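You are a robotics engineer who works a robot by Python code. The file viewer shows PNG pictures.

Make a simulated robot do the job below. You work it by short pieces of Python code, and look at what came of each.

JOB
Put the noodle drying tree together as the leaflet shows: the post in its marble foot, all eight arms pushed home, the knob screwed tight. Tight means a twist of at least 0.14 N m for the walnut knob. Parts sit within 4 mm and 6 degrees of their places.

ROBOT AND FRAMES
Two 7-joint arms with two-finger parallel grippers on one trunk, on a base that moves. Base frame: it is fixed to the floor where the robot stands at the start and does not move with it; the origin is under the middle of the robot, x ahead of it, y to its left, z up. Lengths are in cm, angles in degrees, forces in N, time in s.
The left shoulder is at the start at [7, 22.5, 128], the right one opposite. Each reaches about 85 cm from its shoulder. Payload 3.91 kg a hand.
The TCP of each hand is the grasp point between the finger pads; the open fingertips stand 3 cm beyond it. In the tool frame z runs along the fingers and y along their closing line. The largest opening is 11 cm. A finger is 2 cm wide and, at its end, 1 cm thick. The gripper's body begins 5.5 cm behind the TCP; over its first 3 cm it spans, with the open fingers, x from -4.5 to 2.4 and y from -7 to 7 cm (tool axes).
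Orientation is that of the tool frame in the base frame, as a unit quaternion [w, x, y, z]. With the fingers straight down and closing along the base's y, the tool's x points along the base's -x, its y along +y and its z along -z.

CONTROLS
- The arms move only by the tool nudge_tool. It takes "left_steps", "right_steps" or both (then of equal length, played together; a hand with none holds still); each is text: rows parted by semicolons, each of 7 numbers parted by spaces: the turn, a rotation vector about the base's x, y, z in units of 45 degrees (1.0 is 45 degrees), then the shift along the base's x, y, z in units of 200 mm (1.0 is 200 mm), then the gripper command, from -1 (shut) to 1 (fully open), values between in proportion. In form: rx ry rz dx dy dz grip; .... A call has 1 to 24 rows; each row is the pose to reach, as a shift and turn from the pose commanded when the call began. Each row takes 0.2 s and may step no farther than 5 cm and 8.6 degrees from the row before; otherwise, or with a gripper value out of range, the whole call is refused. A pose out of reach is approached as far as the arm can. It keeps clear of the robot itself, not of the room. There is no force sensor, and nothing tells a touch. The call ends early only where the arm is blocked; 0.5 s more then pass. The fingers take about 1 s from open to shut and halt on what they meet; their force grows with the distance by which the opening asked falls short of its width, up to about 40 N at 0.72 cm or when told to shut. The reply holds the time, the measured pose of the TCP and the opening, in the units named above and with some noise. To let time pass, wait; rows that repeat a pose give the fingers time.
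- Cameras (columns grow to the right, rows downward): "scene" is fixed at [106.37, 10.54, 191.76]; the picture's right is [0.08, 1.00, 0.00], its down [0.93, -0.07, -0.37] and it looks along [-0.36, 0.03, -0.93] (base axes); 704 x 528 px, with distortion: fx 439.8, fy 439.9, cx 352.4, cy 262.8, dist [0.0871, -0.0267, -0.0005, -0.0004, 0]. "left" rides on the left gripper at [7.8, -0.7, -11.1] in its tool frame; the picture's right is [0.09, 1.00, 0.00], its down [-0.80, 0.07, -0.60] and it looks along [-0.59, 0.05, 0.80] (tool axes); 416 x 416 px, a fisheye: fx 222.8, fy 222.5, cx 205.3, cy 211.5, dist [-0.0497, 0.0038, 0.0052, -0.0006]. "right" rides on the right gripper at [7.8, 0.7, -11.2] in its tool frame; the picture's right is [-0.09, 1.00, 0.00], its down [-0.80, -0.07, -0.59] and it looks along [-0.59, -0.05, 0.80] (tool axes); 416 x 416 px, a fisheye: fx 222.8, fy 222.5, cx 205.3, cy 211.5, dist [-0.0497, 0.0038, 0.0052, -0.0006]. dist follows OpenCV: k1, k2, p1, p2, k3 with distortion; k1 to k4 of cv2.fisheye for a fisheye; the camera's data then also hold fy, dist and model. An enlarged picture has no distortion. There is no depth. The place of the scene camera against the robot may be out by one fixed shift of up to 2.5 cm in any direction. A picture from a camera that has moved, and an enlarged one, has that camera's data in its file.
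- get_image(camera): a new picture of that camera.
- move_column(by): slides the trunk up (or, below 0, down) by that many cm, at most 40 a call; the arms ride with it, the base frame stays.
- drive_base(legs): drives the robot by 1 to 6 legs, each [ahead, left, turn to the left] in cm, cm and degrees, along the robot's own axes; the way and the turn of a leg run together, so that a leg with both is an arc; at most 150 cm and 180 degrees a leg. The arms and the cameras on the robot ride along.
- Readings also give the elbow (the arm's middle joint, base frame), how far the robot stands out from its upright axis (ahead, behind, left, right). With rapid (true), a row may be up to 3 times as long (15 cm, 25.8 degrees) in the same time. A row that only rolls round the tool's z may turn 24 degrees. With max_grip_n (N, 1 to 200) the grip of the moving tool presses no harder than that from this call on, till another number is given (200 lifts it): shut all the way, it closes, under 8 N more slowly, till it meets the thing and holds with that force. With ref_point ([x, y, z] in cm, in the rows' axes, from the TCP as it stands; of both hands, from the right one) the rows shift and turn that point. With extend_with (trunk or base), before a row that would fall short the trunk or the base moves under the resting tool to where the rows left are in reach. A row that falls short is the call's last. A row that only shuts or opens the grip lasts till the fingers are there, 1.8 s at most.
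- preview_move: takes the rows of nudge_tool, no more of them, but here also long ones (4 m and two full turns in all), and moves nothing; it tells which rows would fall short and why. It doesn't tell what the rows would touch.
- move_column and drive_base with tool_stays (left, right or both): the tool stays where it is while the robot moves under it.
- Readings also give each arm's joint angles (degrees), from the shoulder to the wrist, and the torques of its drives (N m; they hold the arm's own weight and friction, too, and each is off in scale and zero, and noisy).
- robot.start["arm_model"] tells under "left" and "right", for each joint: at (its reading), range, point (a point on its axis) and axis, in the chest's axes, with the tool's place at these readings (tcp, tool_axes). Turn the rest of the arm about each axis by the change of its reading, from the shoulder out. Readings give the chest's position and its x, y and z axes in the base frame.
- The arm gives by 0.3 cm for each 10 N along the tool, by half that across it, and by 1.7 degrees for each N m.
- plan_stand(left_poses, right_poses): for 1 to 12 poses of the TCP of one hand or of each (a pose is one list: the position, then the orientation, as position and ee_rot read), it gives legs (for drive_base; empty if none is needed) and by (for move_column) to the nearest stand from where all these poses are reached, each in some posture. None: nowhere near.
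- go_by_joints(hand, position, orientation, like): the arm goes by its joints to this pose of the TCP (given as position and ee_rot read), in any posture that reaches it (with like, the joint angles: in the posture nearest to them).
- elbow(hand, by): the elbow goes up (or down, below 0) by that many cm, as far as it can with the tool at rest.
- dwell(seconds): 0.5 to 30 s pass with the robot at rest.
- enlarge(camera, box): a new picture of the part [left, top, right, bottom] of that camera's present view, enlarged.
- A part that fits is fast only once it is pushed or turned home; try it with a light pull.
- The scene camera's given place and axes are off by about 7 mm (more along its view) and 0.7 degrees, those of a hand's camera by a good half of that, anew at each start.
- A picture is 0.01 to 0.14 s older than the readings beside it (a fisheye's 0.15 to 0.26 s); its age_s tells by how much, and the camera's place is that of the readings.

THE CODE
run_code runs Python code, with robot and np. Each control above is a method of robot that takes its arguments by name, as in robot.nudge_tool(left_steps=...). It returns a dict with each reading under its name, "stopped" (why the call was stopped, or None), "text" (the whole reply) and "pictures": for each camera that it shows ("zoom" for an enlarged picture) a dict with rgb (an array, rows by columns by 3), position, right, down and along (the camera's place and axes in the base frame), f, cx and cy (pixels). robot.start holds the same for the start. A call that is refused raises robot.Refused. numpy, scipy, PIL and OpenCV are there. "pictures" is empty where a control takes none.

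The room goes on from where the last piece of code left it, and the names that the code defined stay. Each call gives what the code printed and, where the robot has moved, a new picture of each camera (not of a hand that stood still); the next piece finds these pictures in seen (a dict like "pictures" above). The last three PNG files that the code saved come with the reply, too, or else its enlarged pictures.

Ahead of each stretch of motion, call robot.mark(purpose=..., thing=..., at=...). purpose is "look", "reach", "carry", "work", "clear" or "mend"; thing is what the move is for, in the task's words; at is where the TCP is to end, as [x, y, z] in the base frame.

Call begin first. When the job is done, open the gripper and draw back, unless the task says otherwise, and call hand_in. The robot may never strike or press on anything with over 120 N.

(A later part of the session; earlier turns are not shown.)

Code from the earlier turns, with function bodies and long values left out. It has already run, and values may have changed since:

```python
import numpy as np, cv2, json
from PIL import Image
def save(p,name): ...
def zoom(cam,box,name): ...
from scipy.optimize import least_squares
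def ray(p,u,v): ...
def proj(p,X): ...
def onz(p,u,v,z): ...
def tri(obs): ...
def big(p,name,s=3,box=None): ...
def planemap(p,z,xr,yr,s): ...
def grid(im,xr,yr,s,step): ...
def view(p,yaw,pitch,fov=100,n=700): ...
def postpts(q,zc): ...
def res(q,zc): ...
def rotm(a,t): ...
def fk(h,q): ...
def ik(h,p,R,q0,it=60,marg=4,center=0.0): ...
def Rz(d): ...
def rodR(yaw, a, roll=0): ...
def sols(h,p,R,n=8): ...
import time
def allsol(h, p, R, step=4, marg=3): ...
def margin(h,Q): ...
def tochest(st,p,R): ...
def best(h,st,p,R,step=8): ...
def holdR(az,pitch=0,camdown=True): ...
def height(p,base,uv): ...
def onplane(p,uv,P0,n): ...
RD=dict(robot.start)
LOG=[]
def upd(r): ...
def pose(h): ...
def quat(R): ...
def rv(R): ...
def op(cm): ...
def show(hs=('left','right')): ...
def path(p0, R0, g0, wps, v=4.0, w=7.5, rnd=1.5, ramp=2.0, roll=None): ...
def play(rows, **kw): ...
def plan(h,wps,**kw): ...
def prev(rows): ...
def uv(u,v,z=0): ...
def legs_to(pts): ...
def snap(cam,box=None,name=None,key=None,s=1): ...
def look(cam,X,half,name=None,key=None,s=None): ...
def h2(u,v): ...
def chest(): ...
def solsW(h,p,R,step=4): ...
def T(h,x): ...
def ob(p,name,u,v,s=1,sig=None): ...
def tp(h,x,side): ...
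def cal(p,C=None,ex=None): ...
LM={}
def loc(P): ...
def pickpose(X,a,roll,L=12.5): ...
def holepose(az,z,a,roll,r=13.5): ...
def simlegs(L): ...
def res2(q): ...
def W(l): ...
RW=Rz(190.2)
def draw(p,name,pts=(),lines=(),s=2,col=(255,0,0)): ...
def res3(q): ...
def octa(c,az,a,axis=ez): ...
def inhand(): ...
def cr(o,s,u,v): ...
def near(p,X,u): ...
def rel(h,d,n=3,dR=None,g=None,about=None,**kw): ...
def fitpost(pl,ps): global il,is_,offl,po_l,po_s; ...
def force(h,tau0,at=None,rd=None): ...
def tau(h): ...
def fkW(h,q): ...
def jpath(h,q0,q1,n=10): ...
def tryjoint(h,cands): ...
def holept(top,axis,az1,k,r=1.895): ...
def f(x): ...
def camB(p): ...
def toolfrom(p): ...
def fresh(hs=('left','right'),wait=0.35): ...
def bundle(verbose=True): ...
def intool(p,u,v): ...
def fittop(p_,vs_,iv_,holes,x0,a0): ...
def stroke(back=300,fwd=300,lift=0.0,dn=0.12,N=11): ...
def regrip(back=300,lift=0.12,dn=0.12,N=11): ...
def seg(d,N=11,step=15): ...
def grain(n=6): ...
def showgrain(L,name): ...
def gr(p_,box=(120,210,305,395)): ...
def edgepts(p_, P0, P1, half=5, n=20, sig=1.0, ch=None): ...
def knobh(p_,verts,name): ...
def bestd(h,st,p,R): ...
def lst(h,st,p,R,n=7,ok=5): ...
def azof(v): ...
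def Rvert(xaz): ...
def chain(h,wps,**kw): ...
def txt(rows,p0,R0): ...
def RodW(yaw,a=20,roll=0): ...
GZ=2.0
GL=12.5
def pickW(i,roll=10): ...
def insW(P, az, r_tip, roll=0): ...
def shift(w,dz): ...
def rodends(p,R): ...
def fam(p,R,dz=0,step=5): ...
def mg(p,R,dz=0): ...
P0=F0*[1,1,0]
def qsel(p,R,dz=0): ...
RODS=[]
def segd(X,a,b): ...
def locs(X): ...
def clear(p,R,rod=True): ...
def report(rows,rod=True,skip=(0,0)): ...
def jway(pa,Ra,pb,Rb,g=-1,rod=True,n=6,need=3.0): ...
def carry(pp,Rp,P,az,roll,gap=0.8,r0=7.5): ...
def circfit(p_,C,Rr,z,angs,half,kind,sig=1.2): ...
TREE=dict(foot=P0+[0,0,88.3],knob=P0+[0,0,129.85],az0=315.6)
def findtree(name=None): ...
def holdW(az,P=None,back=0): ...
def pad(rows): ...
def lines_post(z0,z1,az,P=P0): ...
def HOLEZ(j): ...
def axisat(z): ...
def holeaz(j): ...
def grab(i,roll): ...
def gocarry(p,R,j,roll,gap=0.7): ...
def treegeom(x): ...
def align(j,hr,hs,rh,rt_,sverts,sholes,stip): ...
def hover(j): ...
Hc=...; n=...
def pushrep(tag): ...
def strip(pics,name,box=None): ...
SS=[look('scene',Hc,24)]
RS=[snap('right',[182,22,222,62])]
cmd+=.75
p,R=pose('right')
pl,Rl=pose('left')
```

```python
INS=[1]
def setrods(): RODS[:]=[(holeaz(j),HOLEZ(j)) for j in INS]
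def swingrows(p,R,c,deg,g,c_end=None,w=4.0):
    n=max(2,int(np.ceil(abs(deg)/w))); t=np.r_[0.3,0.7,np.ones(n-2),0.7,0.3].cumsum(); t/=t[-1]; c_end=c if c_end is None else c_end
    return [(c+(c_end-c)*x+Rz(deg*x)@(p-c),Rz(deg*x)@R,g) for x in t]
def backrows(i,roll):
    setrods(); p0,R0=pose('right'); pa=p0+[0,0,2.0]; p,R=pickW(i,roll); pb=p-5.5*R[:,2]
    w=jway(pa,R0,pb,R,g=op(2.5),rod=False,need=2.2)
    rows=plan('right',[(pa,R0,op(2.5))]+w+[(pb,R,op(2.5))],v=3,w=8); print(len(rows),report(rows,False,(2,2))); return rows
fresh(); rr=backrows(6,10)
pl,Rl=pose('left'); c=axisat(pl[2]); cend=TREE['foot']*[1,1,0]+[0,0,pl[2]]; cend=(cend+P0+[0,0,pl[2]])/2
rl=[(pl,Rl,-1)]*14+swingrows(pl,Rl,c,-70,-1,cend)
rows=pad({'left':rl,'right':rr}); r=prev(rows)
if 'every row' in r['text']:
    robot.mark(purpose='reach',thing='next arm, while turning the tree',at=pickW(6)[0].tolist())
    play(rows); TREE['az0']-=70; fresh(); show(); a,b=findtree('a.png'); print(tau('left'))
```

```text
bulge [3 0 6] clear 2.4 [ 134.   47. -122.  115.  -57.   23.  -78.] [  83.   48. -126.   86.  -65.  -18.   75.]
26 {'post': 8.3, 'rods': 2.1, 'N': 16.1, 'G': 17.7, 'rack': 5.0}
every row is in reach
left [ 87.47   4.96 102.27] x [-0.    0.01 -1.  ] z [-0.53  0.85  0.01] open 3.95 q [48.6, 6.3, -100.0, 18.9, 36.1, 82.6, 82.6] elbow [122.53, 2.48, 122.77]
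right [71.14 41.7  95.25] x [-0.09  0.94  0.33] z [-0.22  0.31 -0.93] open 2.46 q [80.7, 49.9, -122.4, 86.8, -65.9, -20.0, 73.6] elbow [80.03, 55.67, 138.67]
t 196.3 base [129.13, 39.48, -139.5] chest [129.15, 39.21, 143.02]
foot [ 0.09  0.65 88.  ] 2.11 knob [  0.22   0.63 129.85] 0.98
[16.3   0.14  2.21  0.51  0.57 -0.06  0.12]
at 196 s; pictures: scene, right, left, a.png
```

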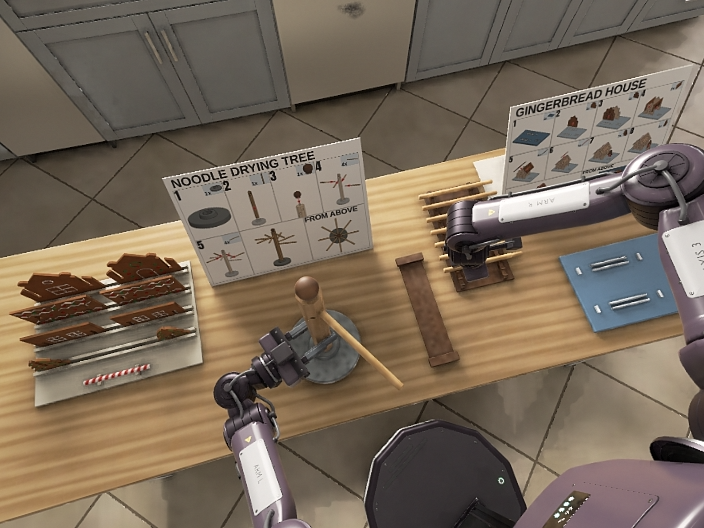

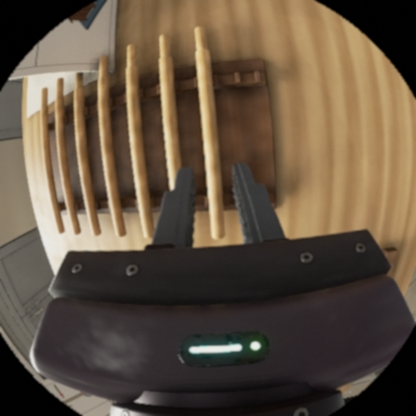

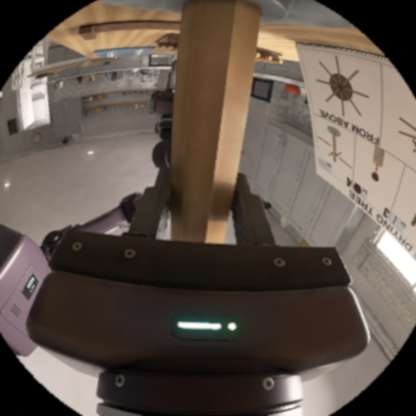

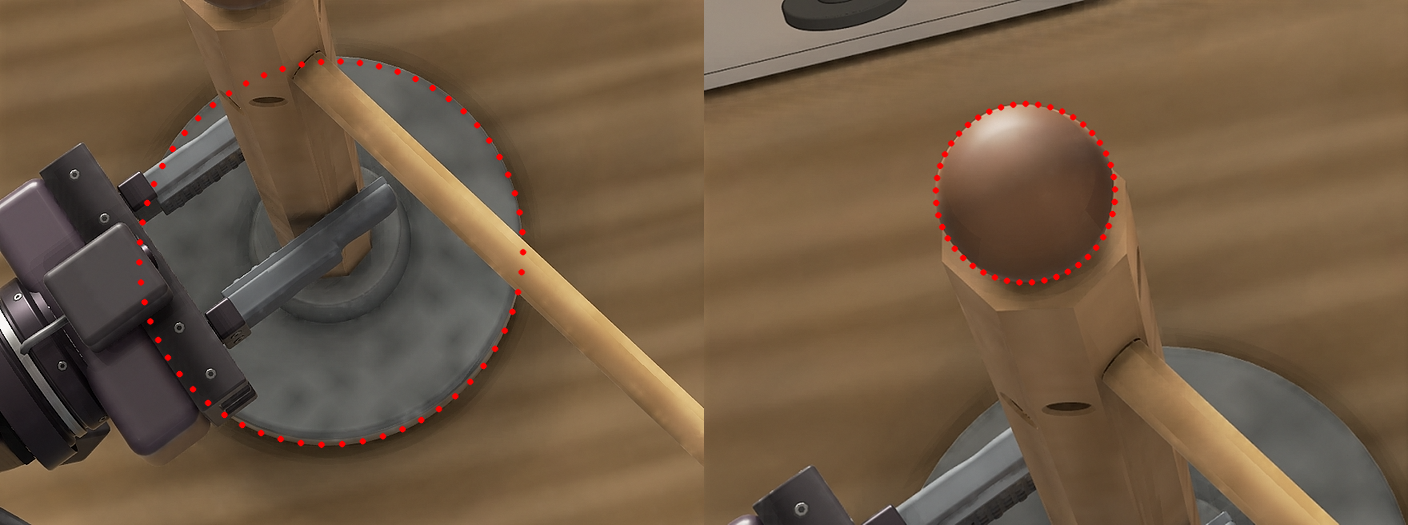

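```python
def fitpost(hs,sverts,sholes={},daz=0):
    cs=cal(hs); x0=np.r_[axisat(127.88)[:2],TREE['az0']+daz]
    V_=treegeom(x0)[0]; iv=[np.linalg.norm(proj(cs,V_)-u,axis=1).argmin() for u in sverts]
    def f(x):
        V_,Hs,Ns,ax,top=treegeom(x); r=[]
        for i,u in zip(iv,sverts): r+=list(proj(cs,V_[i])-u)
        for k,u in sholes.items(): r+=list(proj(cs,Hs[k])-u)
        return r
    s=least_squares(f,x0); V_,Hs,Ns,ax,top=treegeom(s.x); TREE['az0']=s.x[2]; TREE['knob']=top+ax*1.97
    print('post',loc(top),'az0',round(s.x[2],2),'res',np.abs(s.fun).max().round(1),'tilt',np.degrees(np.arccos(ax[2])).round(2),'holes',[round(holeaz(j)) for j in range(8)])
fitpost(b,[(238,262),(292,311),(377,309),(432,246),(422,180)],{2:(362,408)},5)
print(azof(-pose('left')[1][:,2]))
rp=snap('right',[110,10,330,230]); draw(rp,'a.png',[LM['tip6'],LM['butt6'],LM['butt5']])
```

```text
post [  0.27   0.59 127.88] az0 258.73 res 6.9 tilt 0.28 holes [259, 214, 169, 124, 79, 34, 349, 304]
111.76600268440242
at 196 s; pictures: a.png
```

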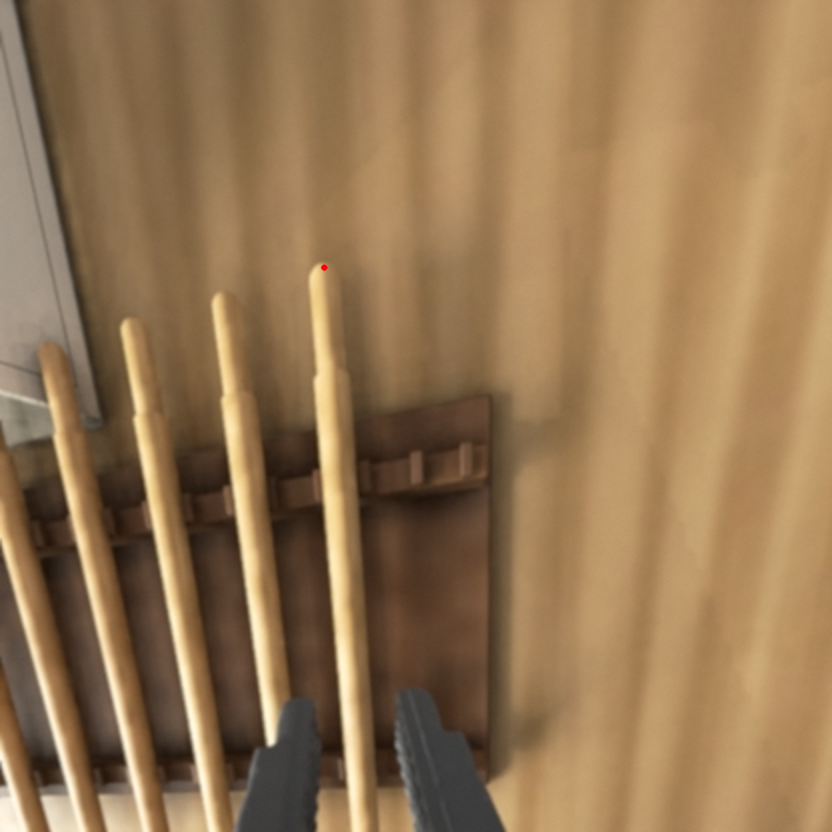

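```python
def godown(i,roll,left=None):
    fresh(); p,R=pickW(i,roll); rr=plan('right',[(p-2.5*R[:,2],R,op(2.5)),(p,R,op(2.5))],v=1.6); rr+=[(p,R,op(2.5))]
    rows={'right':rr}
    if left: rows['left']=left
    robot.mark(purpose='reach',thing='arm',at=p.tolist())
    play(pad(rows)); fresh(['right']); e=pose('right')[0]-p; print('pick error',R.T@e); return np.abs(e).max()<0.3
fresh(); pl,Rl=pose('left'); c=axisat(pl[2])
if godown(6,10,swingrows(pl,Rl,c,12,-1,w=3)):
    p,R=grab(6,10); fresh(); show(['left']); a,b=findtree(); big(b,'a.png',1)
    V_=treegeom(np.r_[axisat(127.88)[:2],TREE['az0']])[0]; draw(b,'a.png',list(V_),s=1)
```

```text
pick error [-0.04  0.1  -0.16]
grip 1.06 [-0.12  0.12 -0.13]
left [ 87.55   5.29 102.19] x [-0.01 -0.   -1.  ] z [-0.68  0.73  0.  ] open 3.86 q [51.1, 15.4, -114.4, 36.6, 52.5, 57.5, 92.0] elbow [125.76, -1.51, 124.51]
t 199.6 base [129.13, 39.48, -139.5] chest [128.8, 39.08, 143.02]
foot [ 0.09  0.65 88.  ] 2.5 knob [ -0.08   0.55 129.85] 0.77
at 200 s; pictures: scene, right, left, a.png
```

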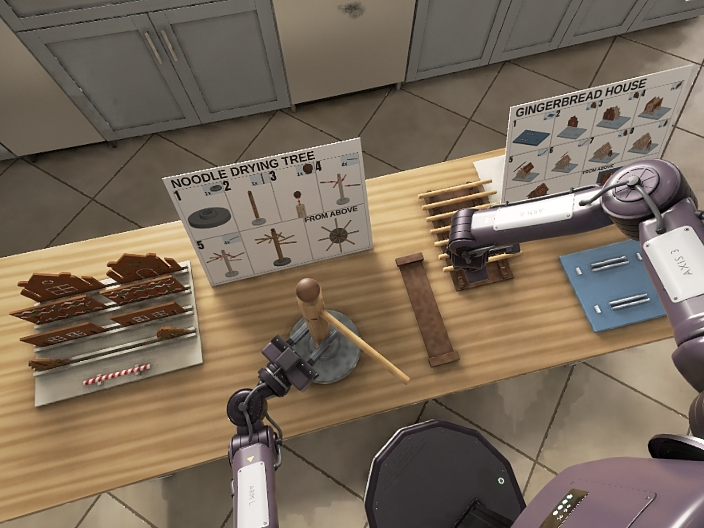

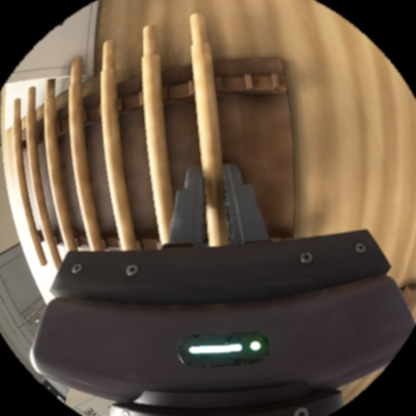

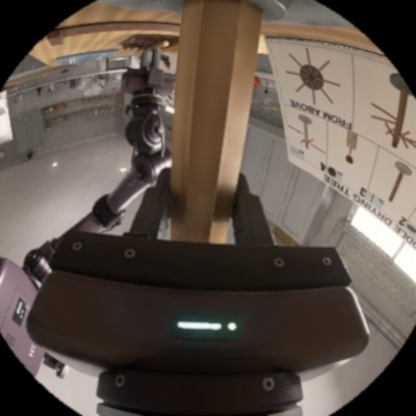

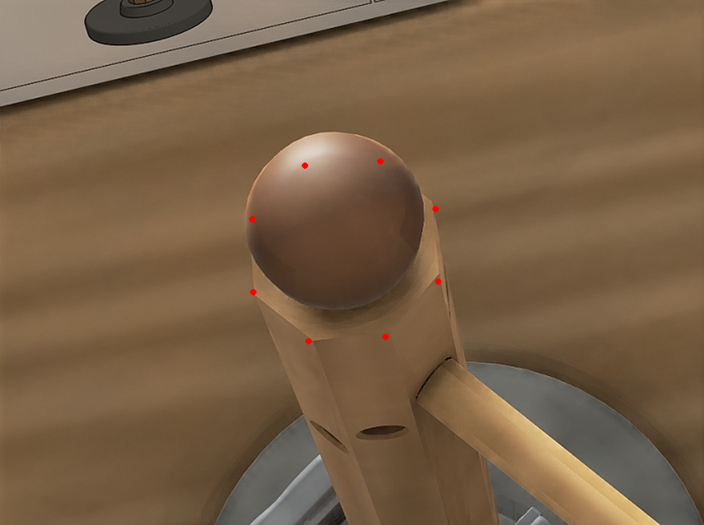

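```python
fitpost(b,[(254,296),(315,340),(391,333),(440,273),(433,203)],{2:(382,432),3:(329,436)},5); setrods()
TIPOFF=np.array([0.05,0,0.2])
def insW(P,az,r_tip,roll=0):
    R=RodW(az+180,20,roll); n=RW@np.array([np.cos(np.radians(az)),np.sin(np.radians(az)),0]); return P+n*(r_tip+GL)-GZ*R[:,2]-R@TIPOFF,R
def hover(j):
    x=np.r_[axisat(127.88)[:2],TREE['az0']]; V_,Hs,Ns,ax,top=treegeom(x)
    hr=snap('right',[168,0,224,56]); hs=look('scene',Hs[j]*0.6+0.4*top+Ns[j]*1.0,26); pp,RR=toolfrom(hr); a_,b_=rodends(pp,RR); a_=a_+RR@TIPOFF; u=(a_-b_)/np.linalg.norm(a_-b_)
    big(hr,'a.png',2); big(hs,'b.png',1)
    print('pred right hole',np.round(proj(cal(hr),Hs[j])*2+.5),'tip',np.round(proj(cal(hr),a_)*2+.5)); c=cal(hs)
    print('pred scene verts',[np.round(proj(c,v)).tolist() for v in V_ if 90<azof(v-top)<300],'holes',{k:np.round(proj(c,Hs[k])).tolist() for k in range(8) if 110<azof(Ns[k])<260},'hole',np.round(proj(c,Hs[j])),'tip',np.round(proj(c,a_)),'shoulder',np.round(proj(c,a_-2.8*u)))
    return hr,hs
if gocarry(p,R,7,-12,gap=0.5):
    upd(robot.dwell(seconds=0.5)); show(['right']); hr,hs=hover(7)
```

```text
post [ -0.03   0.54 127.88] az0 261.84 res 2.1 tilt 0.23 holes [262, 217, 172, 127, 82, 37, 352, 307]
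  bulge [0 0 0] clear 3.0 [  84.   44. -128.   83.  -64.  -15.   77.] [ 103.   50. -122.   90.  -47.   18. -144.]
38 {'post': 6.3, 'rods': 14.2, 'N': 3.4, 'G': 9.0, 'rack': 2.9}
every row is in reach
right [ 75.89  16.82 112.14] x [ 0.74 -0.59  0.33] z [ 0.11 -0.37 -0.92] open 1.06 q [105.1, 45.5, -123.4, 94.4, -44.2, 15.2, -136.4] elbow [79.88, 53.12, 147.77]
t 208.8 base [129.13, 39.48, -139.5] chest [128.85, 38.97, 142.95]
pred right hole [441. 243.] tip [441. 310.]
pred scene verts [[314.0, 38.0], [69.0, 165.0], [149.0, 229.0], [255.0, 217.0], [323.0, 138.0]] holes {1: [315.0, 284.0], 2: [245.0, 357.0], 3: [173.0, 364.0]} hole [344. 314.] tip [363. 294.] shoulder [457. 182.]
at 209 s; pictures: scene, right, a.png, b.png
```

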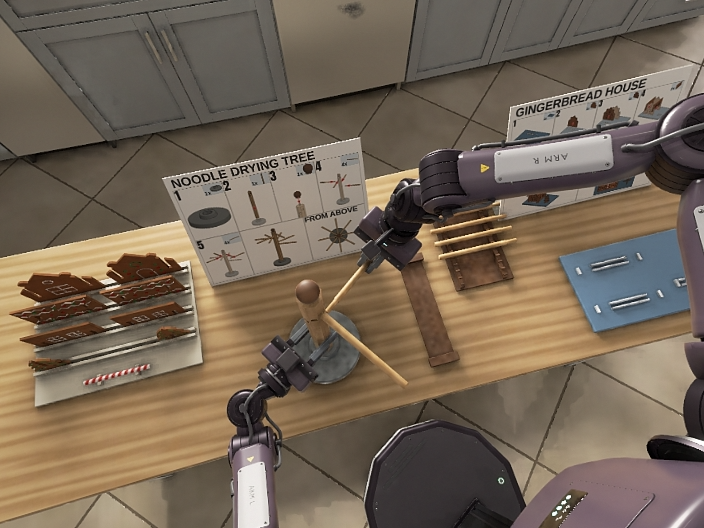

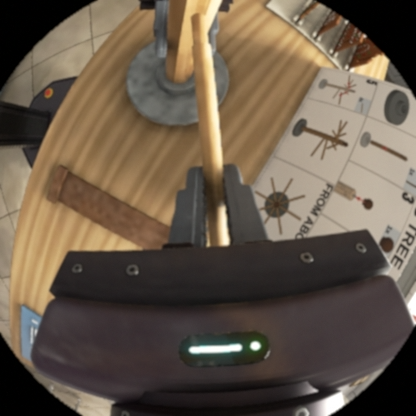

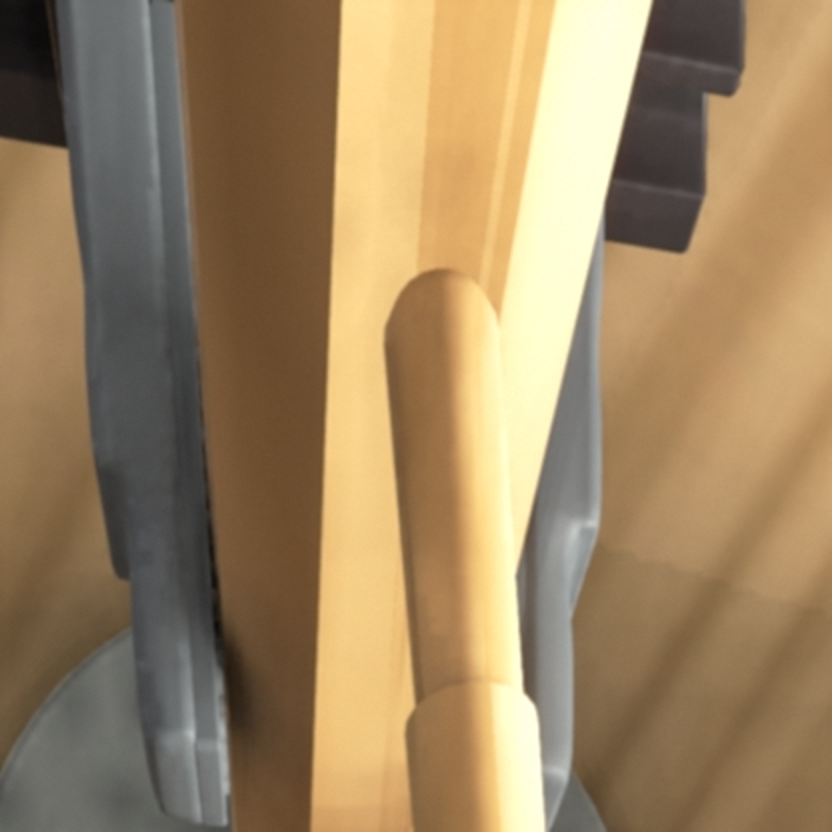

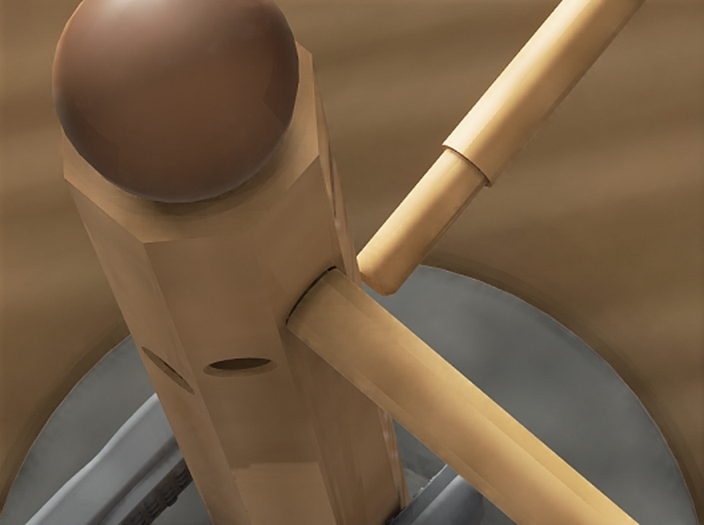

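```python
JS=list(range(-1,7))
def treegeom(x):
    top=np.array([x[0],x[1],127.88]); ax=top-(TREE['foot']*[1,1,0]+[0,0,88.6]); ax/=np.linalg.norm(ax)
    V_=octa(top,190.2+x[2],1.893,ax); Hs=[]; Ns=[]
    for j in [0,1,2,3,4,5,6,-1]:
        A=np.radians(190.2+x[2]-45*j); n=np.array([np.cos(A),np.sin(A),0]); n-=ax*(n@ax); n/=np.linalg.norm(n); Hs.append(top-ax*(4.03+1.975*j)+1.893*n); Ns.append(n)
    return V_,np.array(Hs),np.array(Ns),ax,top
fresh(); setrods(); az=holeaz(0); P=axisat(HOLEZ(0))
w=[(*insW(axisat(110.5),holeaz(7)-3,4.5,-10),-1),(*insW(axisat(118),(holeaz(7)+az)/2-3,5.5,0),-1),(*insW(P,az,5,8),-1)]; wf=(*insW(P,az,1.893+0.5,8),-1)
r1=plan('right',w+[(wf[0]+(w[-1][0]-wf[0])*.4,wf[1],-1)],v=2.5,w=6); r2=path(*r1[-1],[wf],v=0.8,rnd=1); rows=r1+r2
print(len(rows),report(rows,skip=(3,8)),report(rows))
robot.mark(purpose='mend',thing='arm',at=wf[0].tolist())
if 'every row' in prev({'right':rows})['text']:
    play({'right':rows}); upd(robot.dwell(seconds=0.5)); show(['right']); hr,hs=hover(0)
```

```text
14 {'post': 1.6, 'rods': 4.6, 'N': 22.5, 'G': 35.9, 'rack': 23.6} {'post': -0.7, 'rods': 1.3, 'N': 17.0, 'G': 35.0, 'rack': 19.2}
every row is in reach
right [ 86.2   21.61 125.74] x [-0.01 -0.94  0.34] z [ 0.14 -0.34 -0.93] open 1.06 q [119.9, 56.6, -110.3, 120.6, -63.9, 18.9, -71.8] elbow [81.72, 59.35, 151.46]
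t 212.4 base [129.13, 39.48, -139.5] chest [128.88, 39.06, 143.18]
pred right hole [413. 214.] tip [441. 310.]
pred scene verts [[299.0, 88.0], [53.0, 215.0], [133.0, 279.0], [240.0, 267.0], [308.0, 188.0]] holes {1: [300.0, 335.0], 2: [230.0, 408.0], 3: [157.0, 414.0]} hole [320. 216.] tip [357. 202.] shoulder [534. 182.]
at 212 s; pictures: scene, right, a.png, b.png
```

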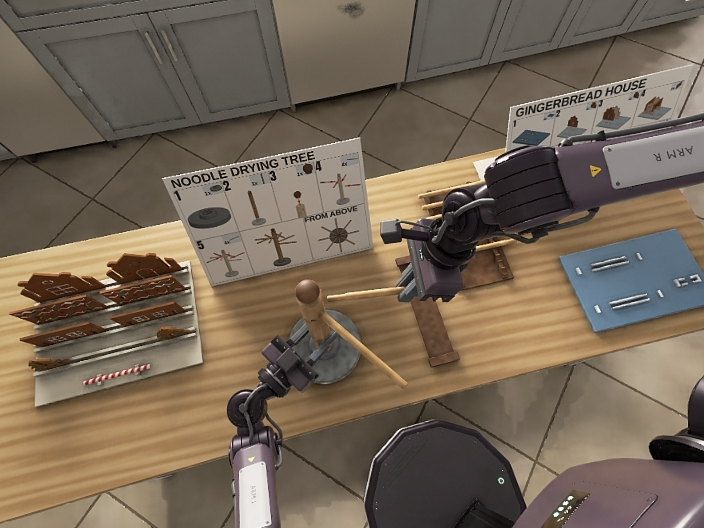

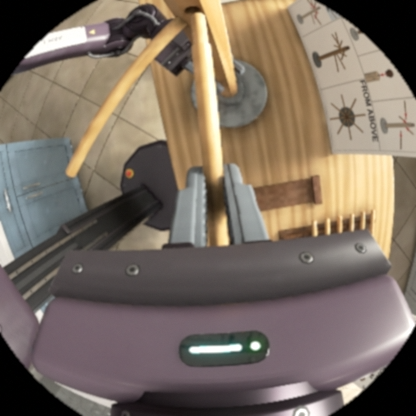

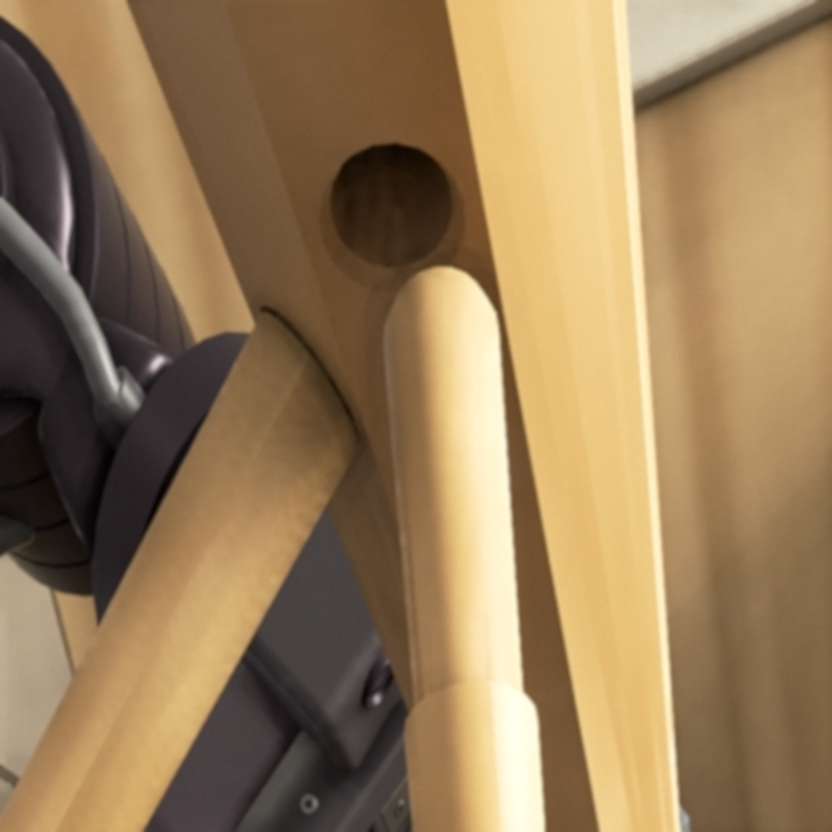

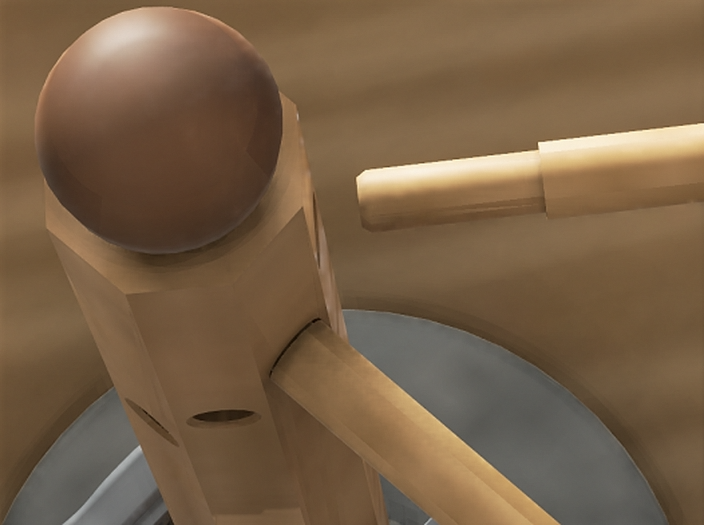

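```python
def correct(D,n,tv,ax,gap=0.15):
    d=-(D[0]-gap)*n-D[1]*tv-D[2]*ax; p,R=pose('right'); lat=-D[1]*tv-D[2]*ax
    play({'right':[(p+lat*.8+(d-lat)*.4,R,-1),(p+d,R,-1)]}); upd(robot.dwell(seconds=0.5))
D,n,tv,ax,Hc=align(0,hr,hs,(391,218),(442,316),[(47,226),(127,294),(235,283),(303,207),(296,102)],{2:(224,419),3:(152,423),0:(317,229)},(359.5,202))
robot.mark(purpose='work',thing='arm',at=(pose('right')[0]-n*(2.8+D[0])).tolist())
correct(D,n,tv,ax); hr,hs=hover(0)
```

```text
post [ -0.23   0.65 127.88] az0 260.64 res 2.7
hole right-scene [-0.04  0.03 -0.03]
gap,side,up [0.702, 0.392, -0.007] res [ 0.04 -0.02  0.08  0.1 ]
tip vs nominal (tool) [-0.    0.    0.13] angle [-0.09 -0.   -1.28]
pred right hole [446. 275.] tip [441. 310.]
pred scene verts [[296.0, 94.0], [48.0, 218.0], [127.0, 283.0], [233.0, 274.0], [303.0, 195.0]] holes {1: [296.0, 338.0], 2: [225.0, 409.0], 3: [153.0, 413.0]} hole [317. 220.] tip [322. 230.] shoulder [498. 209.]
at 214 s; pictures: scene, right, a.png, b.png
```

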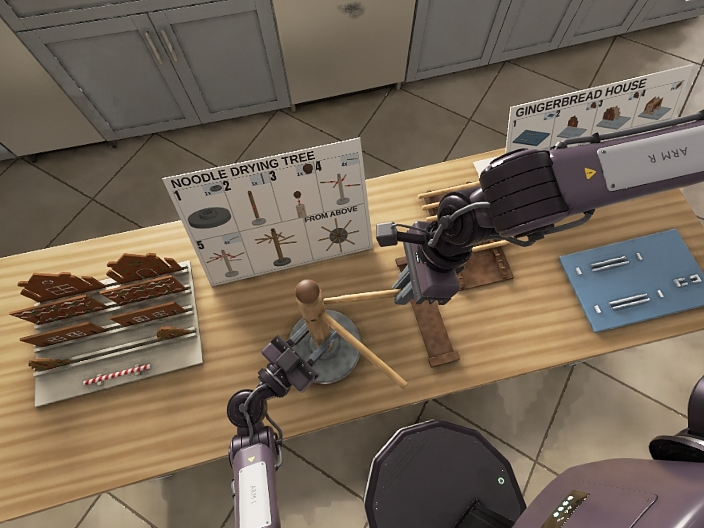

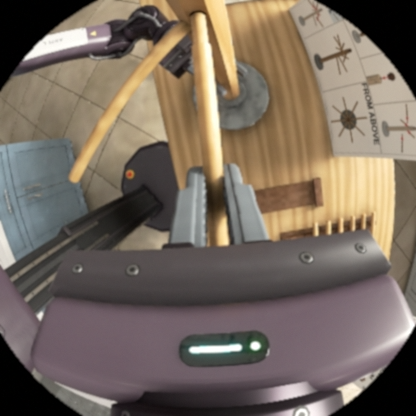

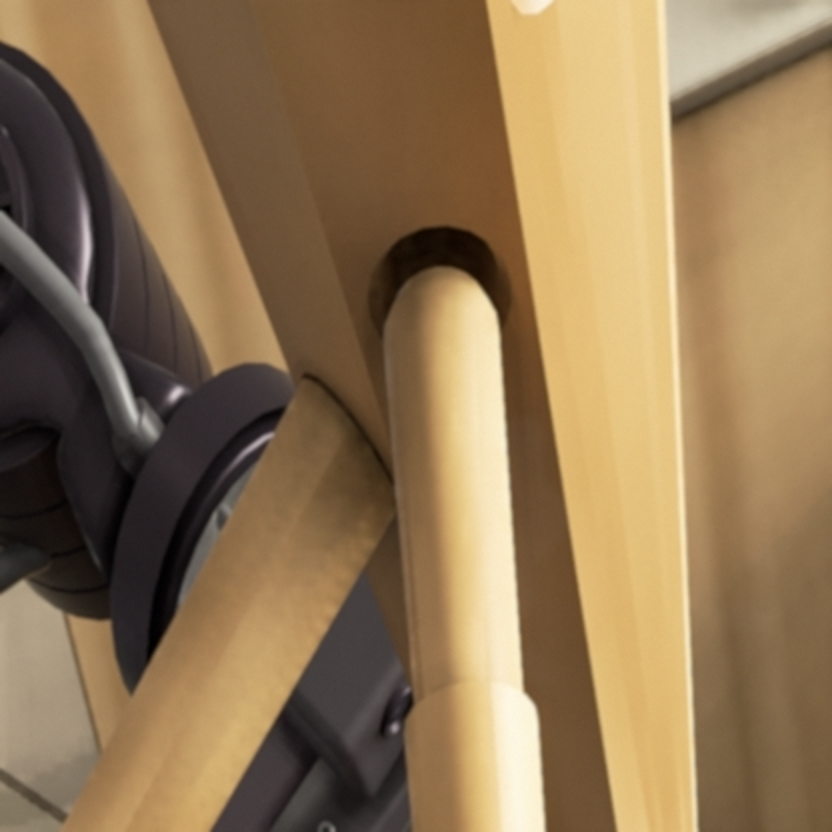

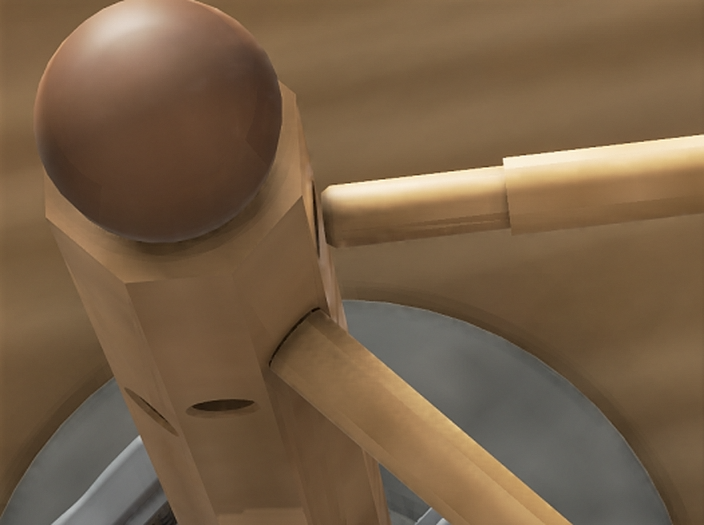

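```python
hover(0); print(RD['text'] if 'text' in RD else '')
```

```text
pred right hole [446. 275.] tip [441. 310.]
pred scene verts [[296.0, 94.0], [48.0, 218.0], [127.0, 283.0], [233.0, 274.0], [303.0, 195.0]] holes {1: [296.0, 338.0], 2: [225.0, 409.0], 3: [153.0, 413.0]} hole [317. 220.] tip [322. 230.] shoulder [498. 209.]
t: 213.8
left_position: [87.71, 5.24, 102.27]
left_ee_rot: [0.283, -0.645, 0.285, 0.651]
left_opening: 3.79
left_joint angles: [50.7, 14.6, -114.8, 35.0, 54.2, 57.5, 93.6]
left_joint torques: [13.84, 1.94, 3.16, 1.02, 0.8, 0.36, 0.18]
left_elbow: [125.71, -1.12, 123.77]
right_position: [86.58, 20.98, 125.71]
right_ee_rot: [0.071, 0.699, -0.69, 0.171]
right_opening: 1.06
right_joint angles: [119.5, 55.5, -109.9, 120.4, -63.5, 18.6, -70.9]
right_joint torques: [13.63, -0.64, 6.66, -1.58, 0.55, 0.02, 0.08]
right_elbow: [81.8, 59.04, 151.68]
trunk travel left (down, up): [-92.6, 1.4]
robot x, y, heading: [129.13, 39.48, -139.5]
stands out: [59.3, 26.5, 35.6, 53.5]
chest position: [128.88, 39.05, 143.18]
chest axes: [[-0.7602, -0.6496, -0.0042], [0.6496, -0.7602, 0.0008], [-0.0037, -0.0021, 1.0]]
at 214 s; pictures: a.png, b.png
```

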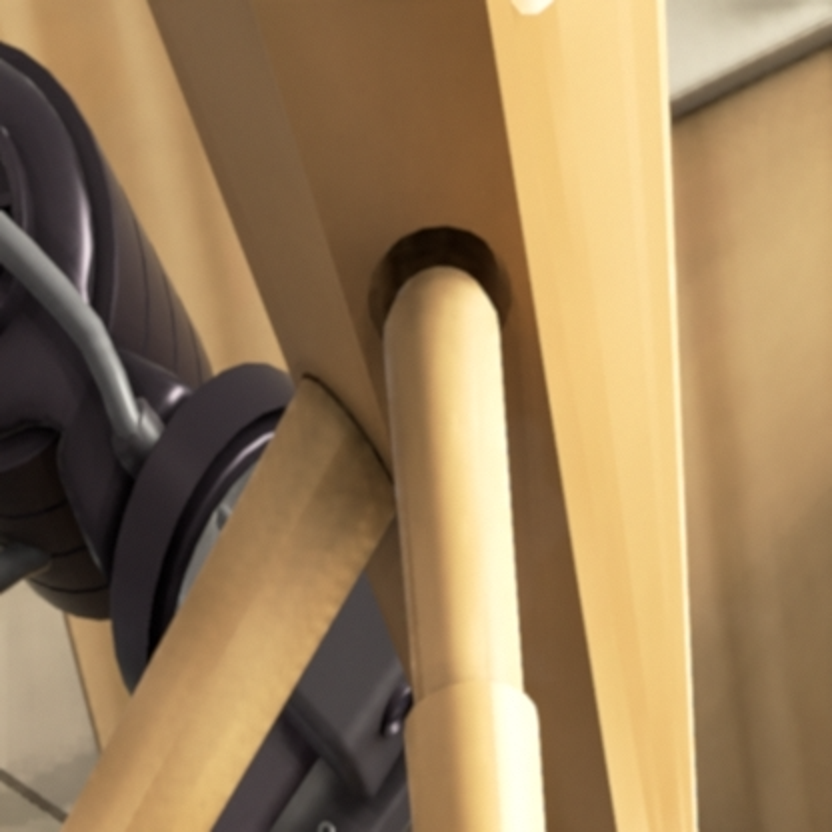

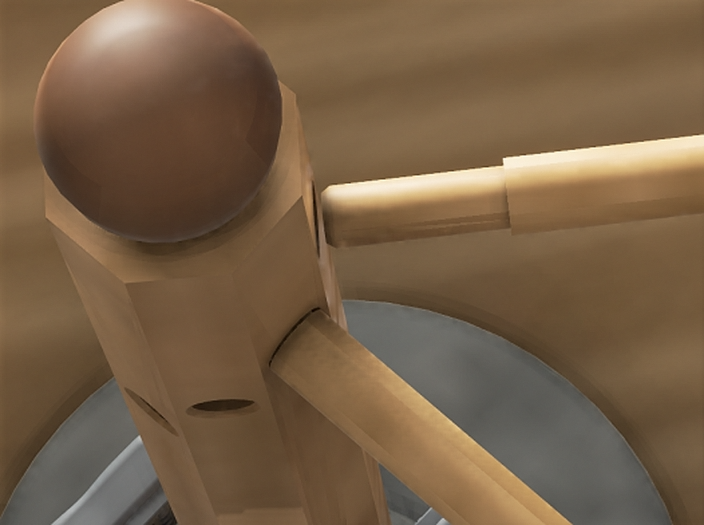

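```python
hr,hs=hover(0)
D,n,tv,ax,Hc=align(0,hr,hs,(440,302),(442,316),[(46,216),(127,283),(235,273),(303,197),(296,93)],{2:(223,408),3:(151,412),0:(317,219)},(324,217))
fresh(); tr0=tau('right');tl0=tau('left');pr0=np.array(LOG[-1]['right_position']);pl0=np.array(LOG[-1]['left_position'])
p,R=pose('right'); robot.mark(purpose='work',thing='arm',at=(p-3.0*n).tolist())
if abs(D[1])<0.06 and abs(D[2])<0.06:
    rel('right',-0.7*n-D[1]*tv-D[2]*ax*0.5,3); F=pushrep('in 0.7')
    if F<4:
        rel('right',-2.4*n,6); F=pushrep('in 3.1')
```

```text
pred right hole [446. 275.] tip [441. 310.]
pred scene verts [[296.0, 94.0], [48.0, 218.0], [127.0, 283.0], [233.0, 274.0], [303.0, 195.0]] holes {1: [296.0, 338.0], 2: [225.0, 409.0], 3: [153.0, 413.0]} hole [317. 220.] tip [322. 230.] shoulder [498. 209.]
post [ -0.22   0.64 127.88] az0 260.42 res 2.6
hole right-scene [ 0.08  0.11 -0.07]
gap,side,up [0.124, 0.02, 0.044] res [ 0.1  -0.07  0.21  0.27]
tip vs nominal (tool) [-0.05  0.01 -0.04] angle [-0.17 -0.   -1.56]
in 0.7 moved [0.73 0.02 0.08] F [-0.83  0.3   1.31] | left moved [ 0.01  0.01 -0.  ] F [ 0.69 -0.41  0.34]
in 3.1 moved [ 3.1  -0.07  0.04] F [0.57 0.2  1.62] | left moved [0.12 0.03 0.01] F [-2.41  0.74  0.13]
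at 216 s; pictures: scene, right, left, a.png, b.png
```

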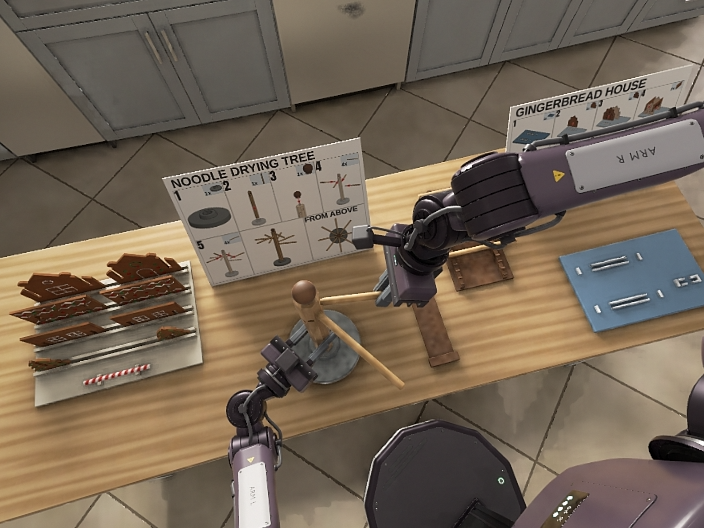

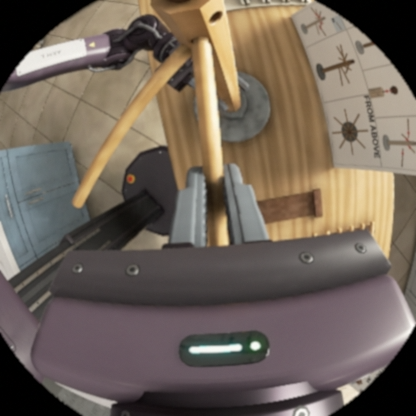

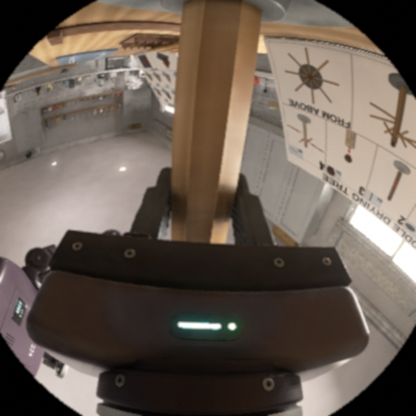

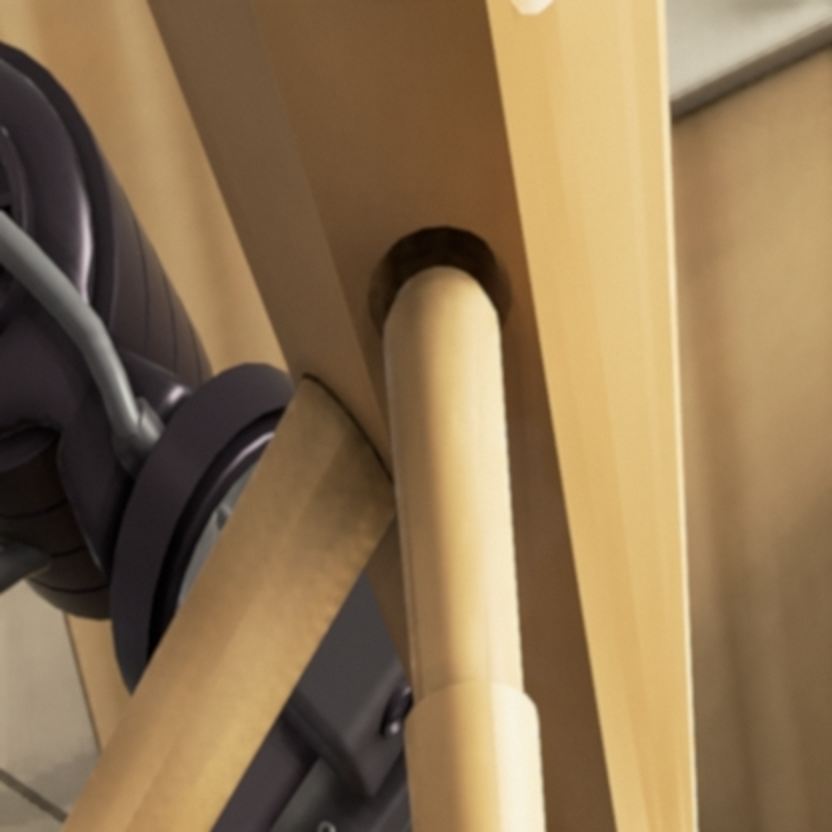

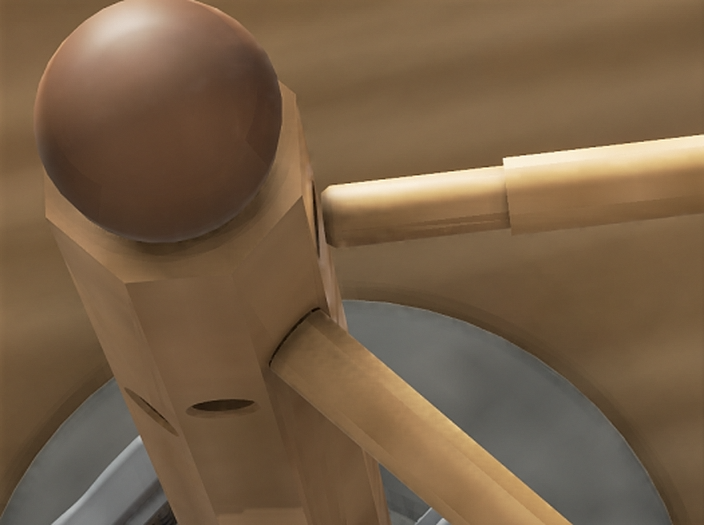

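```python
hr,hs=hover(0); big(look('scene',W([25,5,100]),150),'c.png',1) if False else None
r=robot.enlarge(camera='scene',box=[160,135,380,300]); Image.fromarray(r['pictures']['zoom']['rgb']).resize((1408,1056),Image.LANCZOS).save('c.png')
```

```text
pred right hole [476. 724.] tip [441. 310.]
pred scene verts [[296.0, 94.0], [47.0, 216.0], [126.0, 282.0], [233.0, 273.0], [303.0, 194.0]] holes {1: [295.0, 338.0], 2: [224.0, 409.0], 3: [152.0, 412.0]} hole [317. 220.] tip [123. 251.] shoulder [300. 231.]
at 216 s; pictures: a.png, b.png, c.png
```

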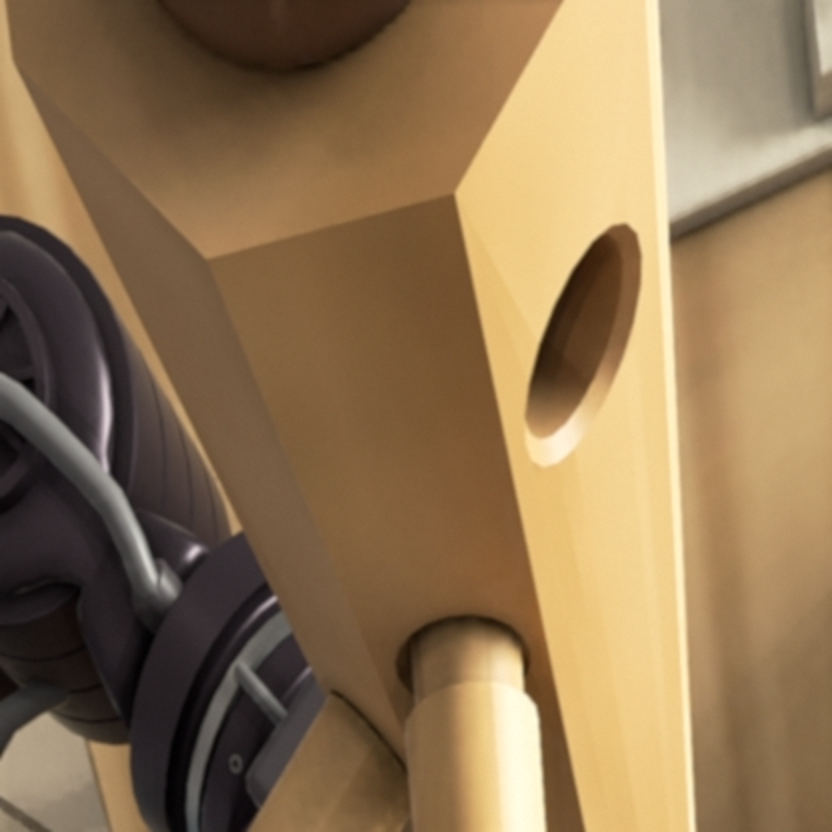

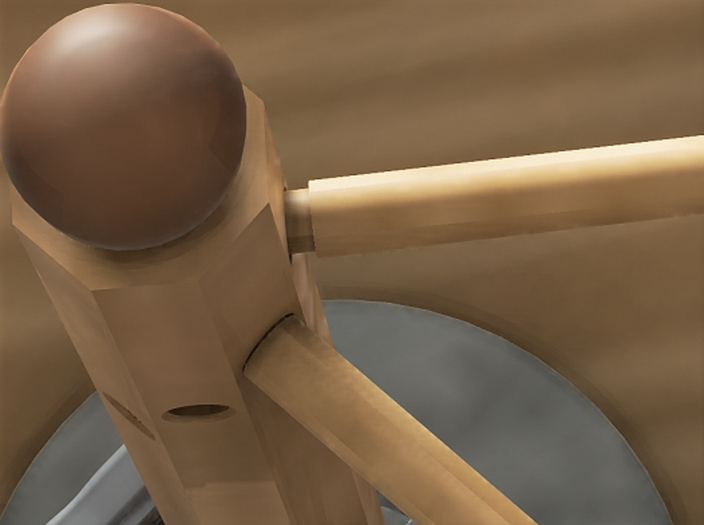

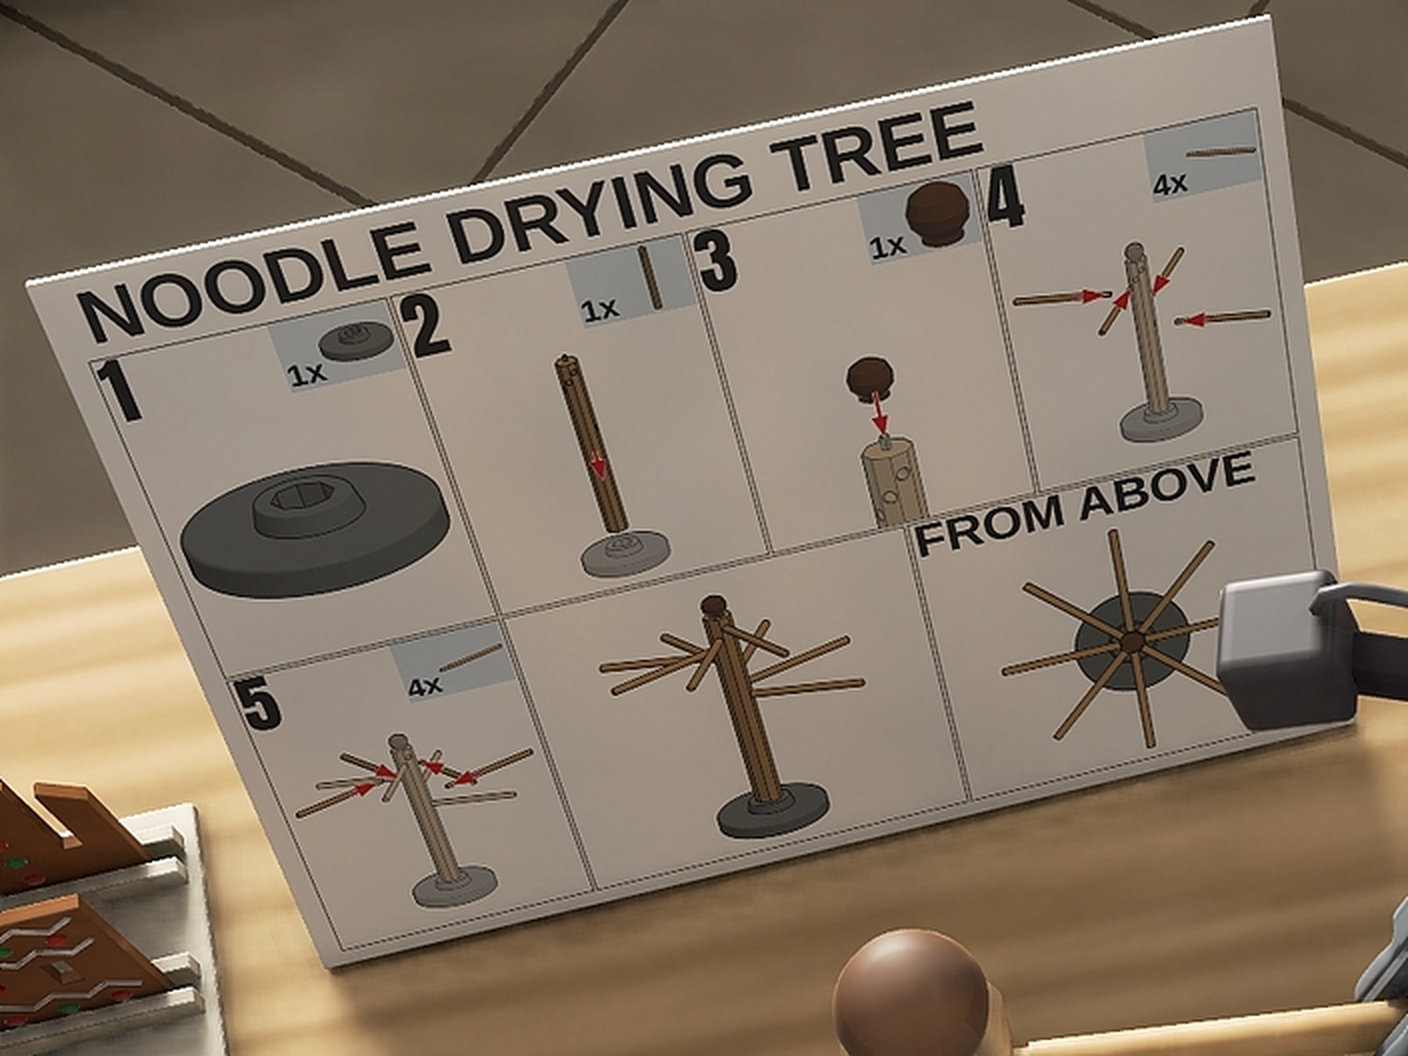

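```python
rel('right',-0.7*n,3); F=pushrep('in 3.8'); time.sleep(.4)
hr,hs=hover(0)
```

```text
in 3.8 moved [ 3.52 -0.08  0.07] F [ 2.33 -0.08  2.02] | left moved [ 0.2   0.07 -0.01] F [-3.17 -1.88  0.91]
pred right hole [472. 808.] tip [441. 310.]
pred scene verts [[296.0, 94.0], [47.0, 216.0], [126.0, 282.0], [233.0, 273.0], [303.0, 194.0]] holes {1: [295.0, 338.0], 2: [224.0, 409.0], 3: [152.0, 412.0]} hole [317. 220.] tip [ 86. 245.] shoulder [264. 225.]
at 217 s; pictures: scene, right, left, a.png, b.png
```

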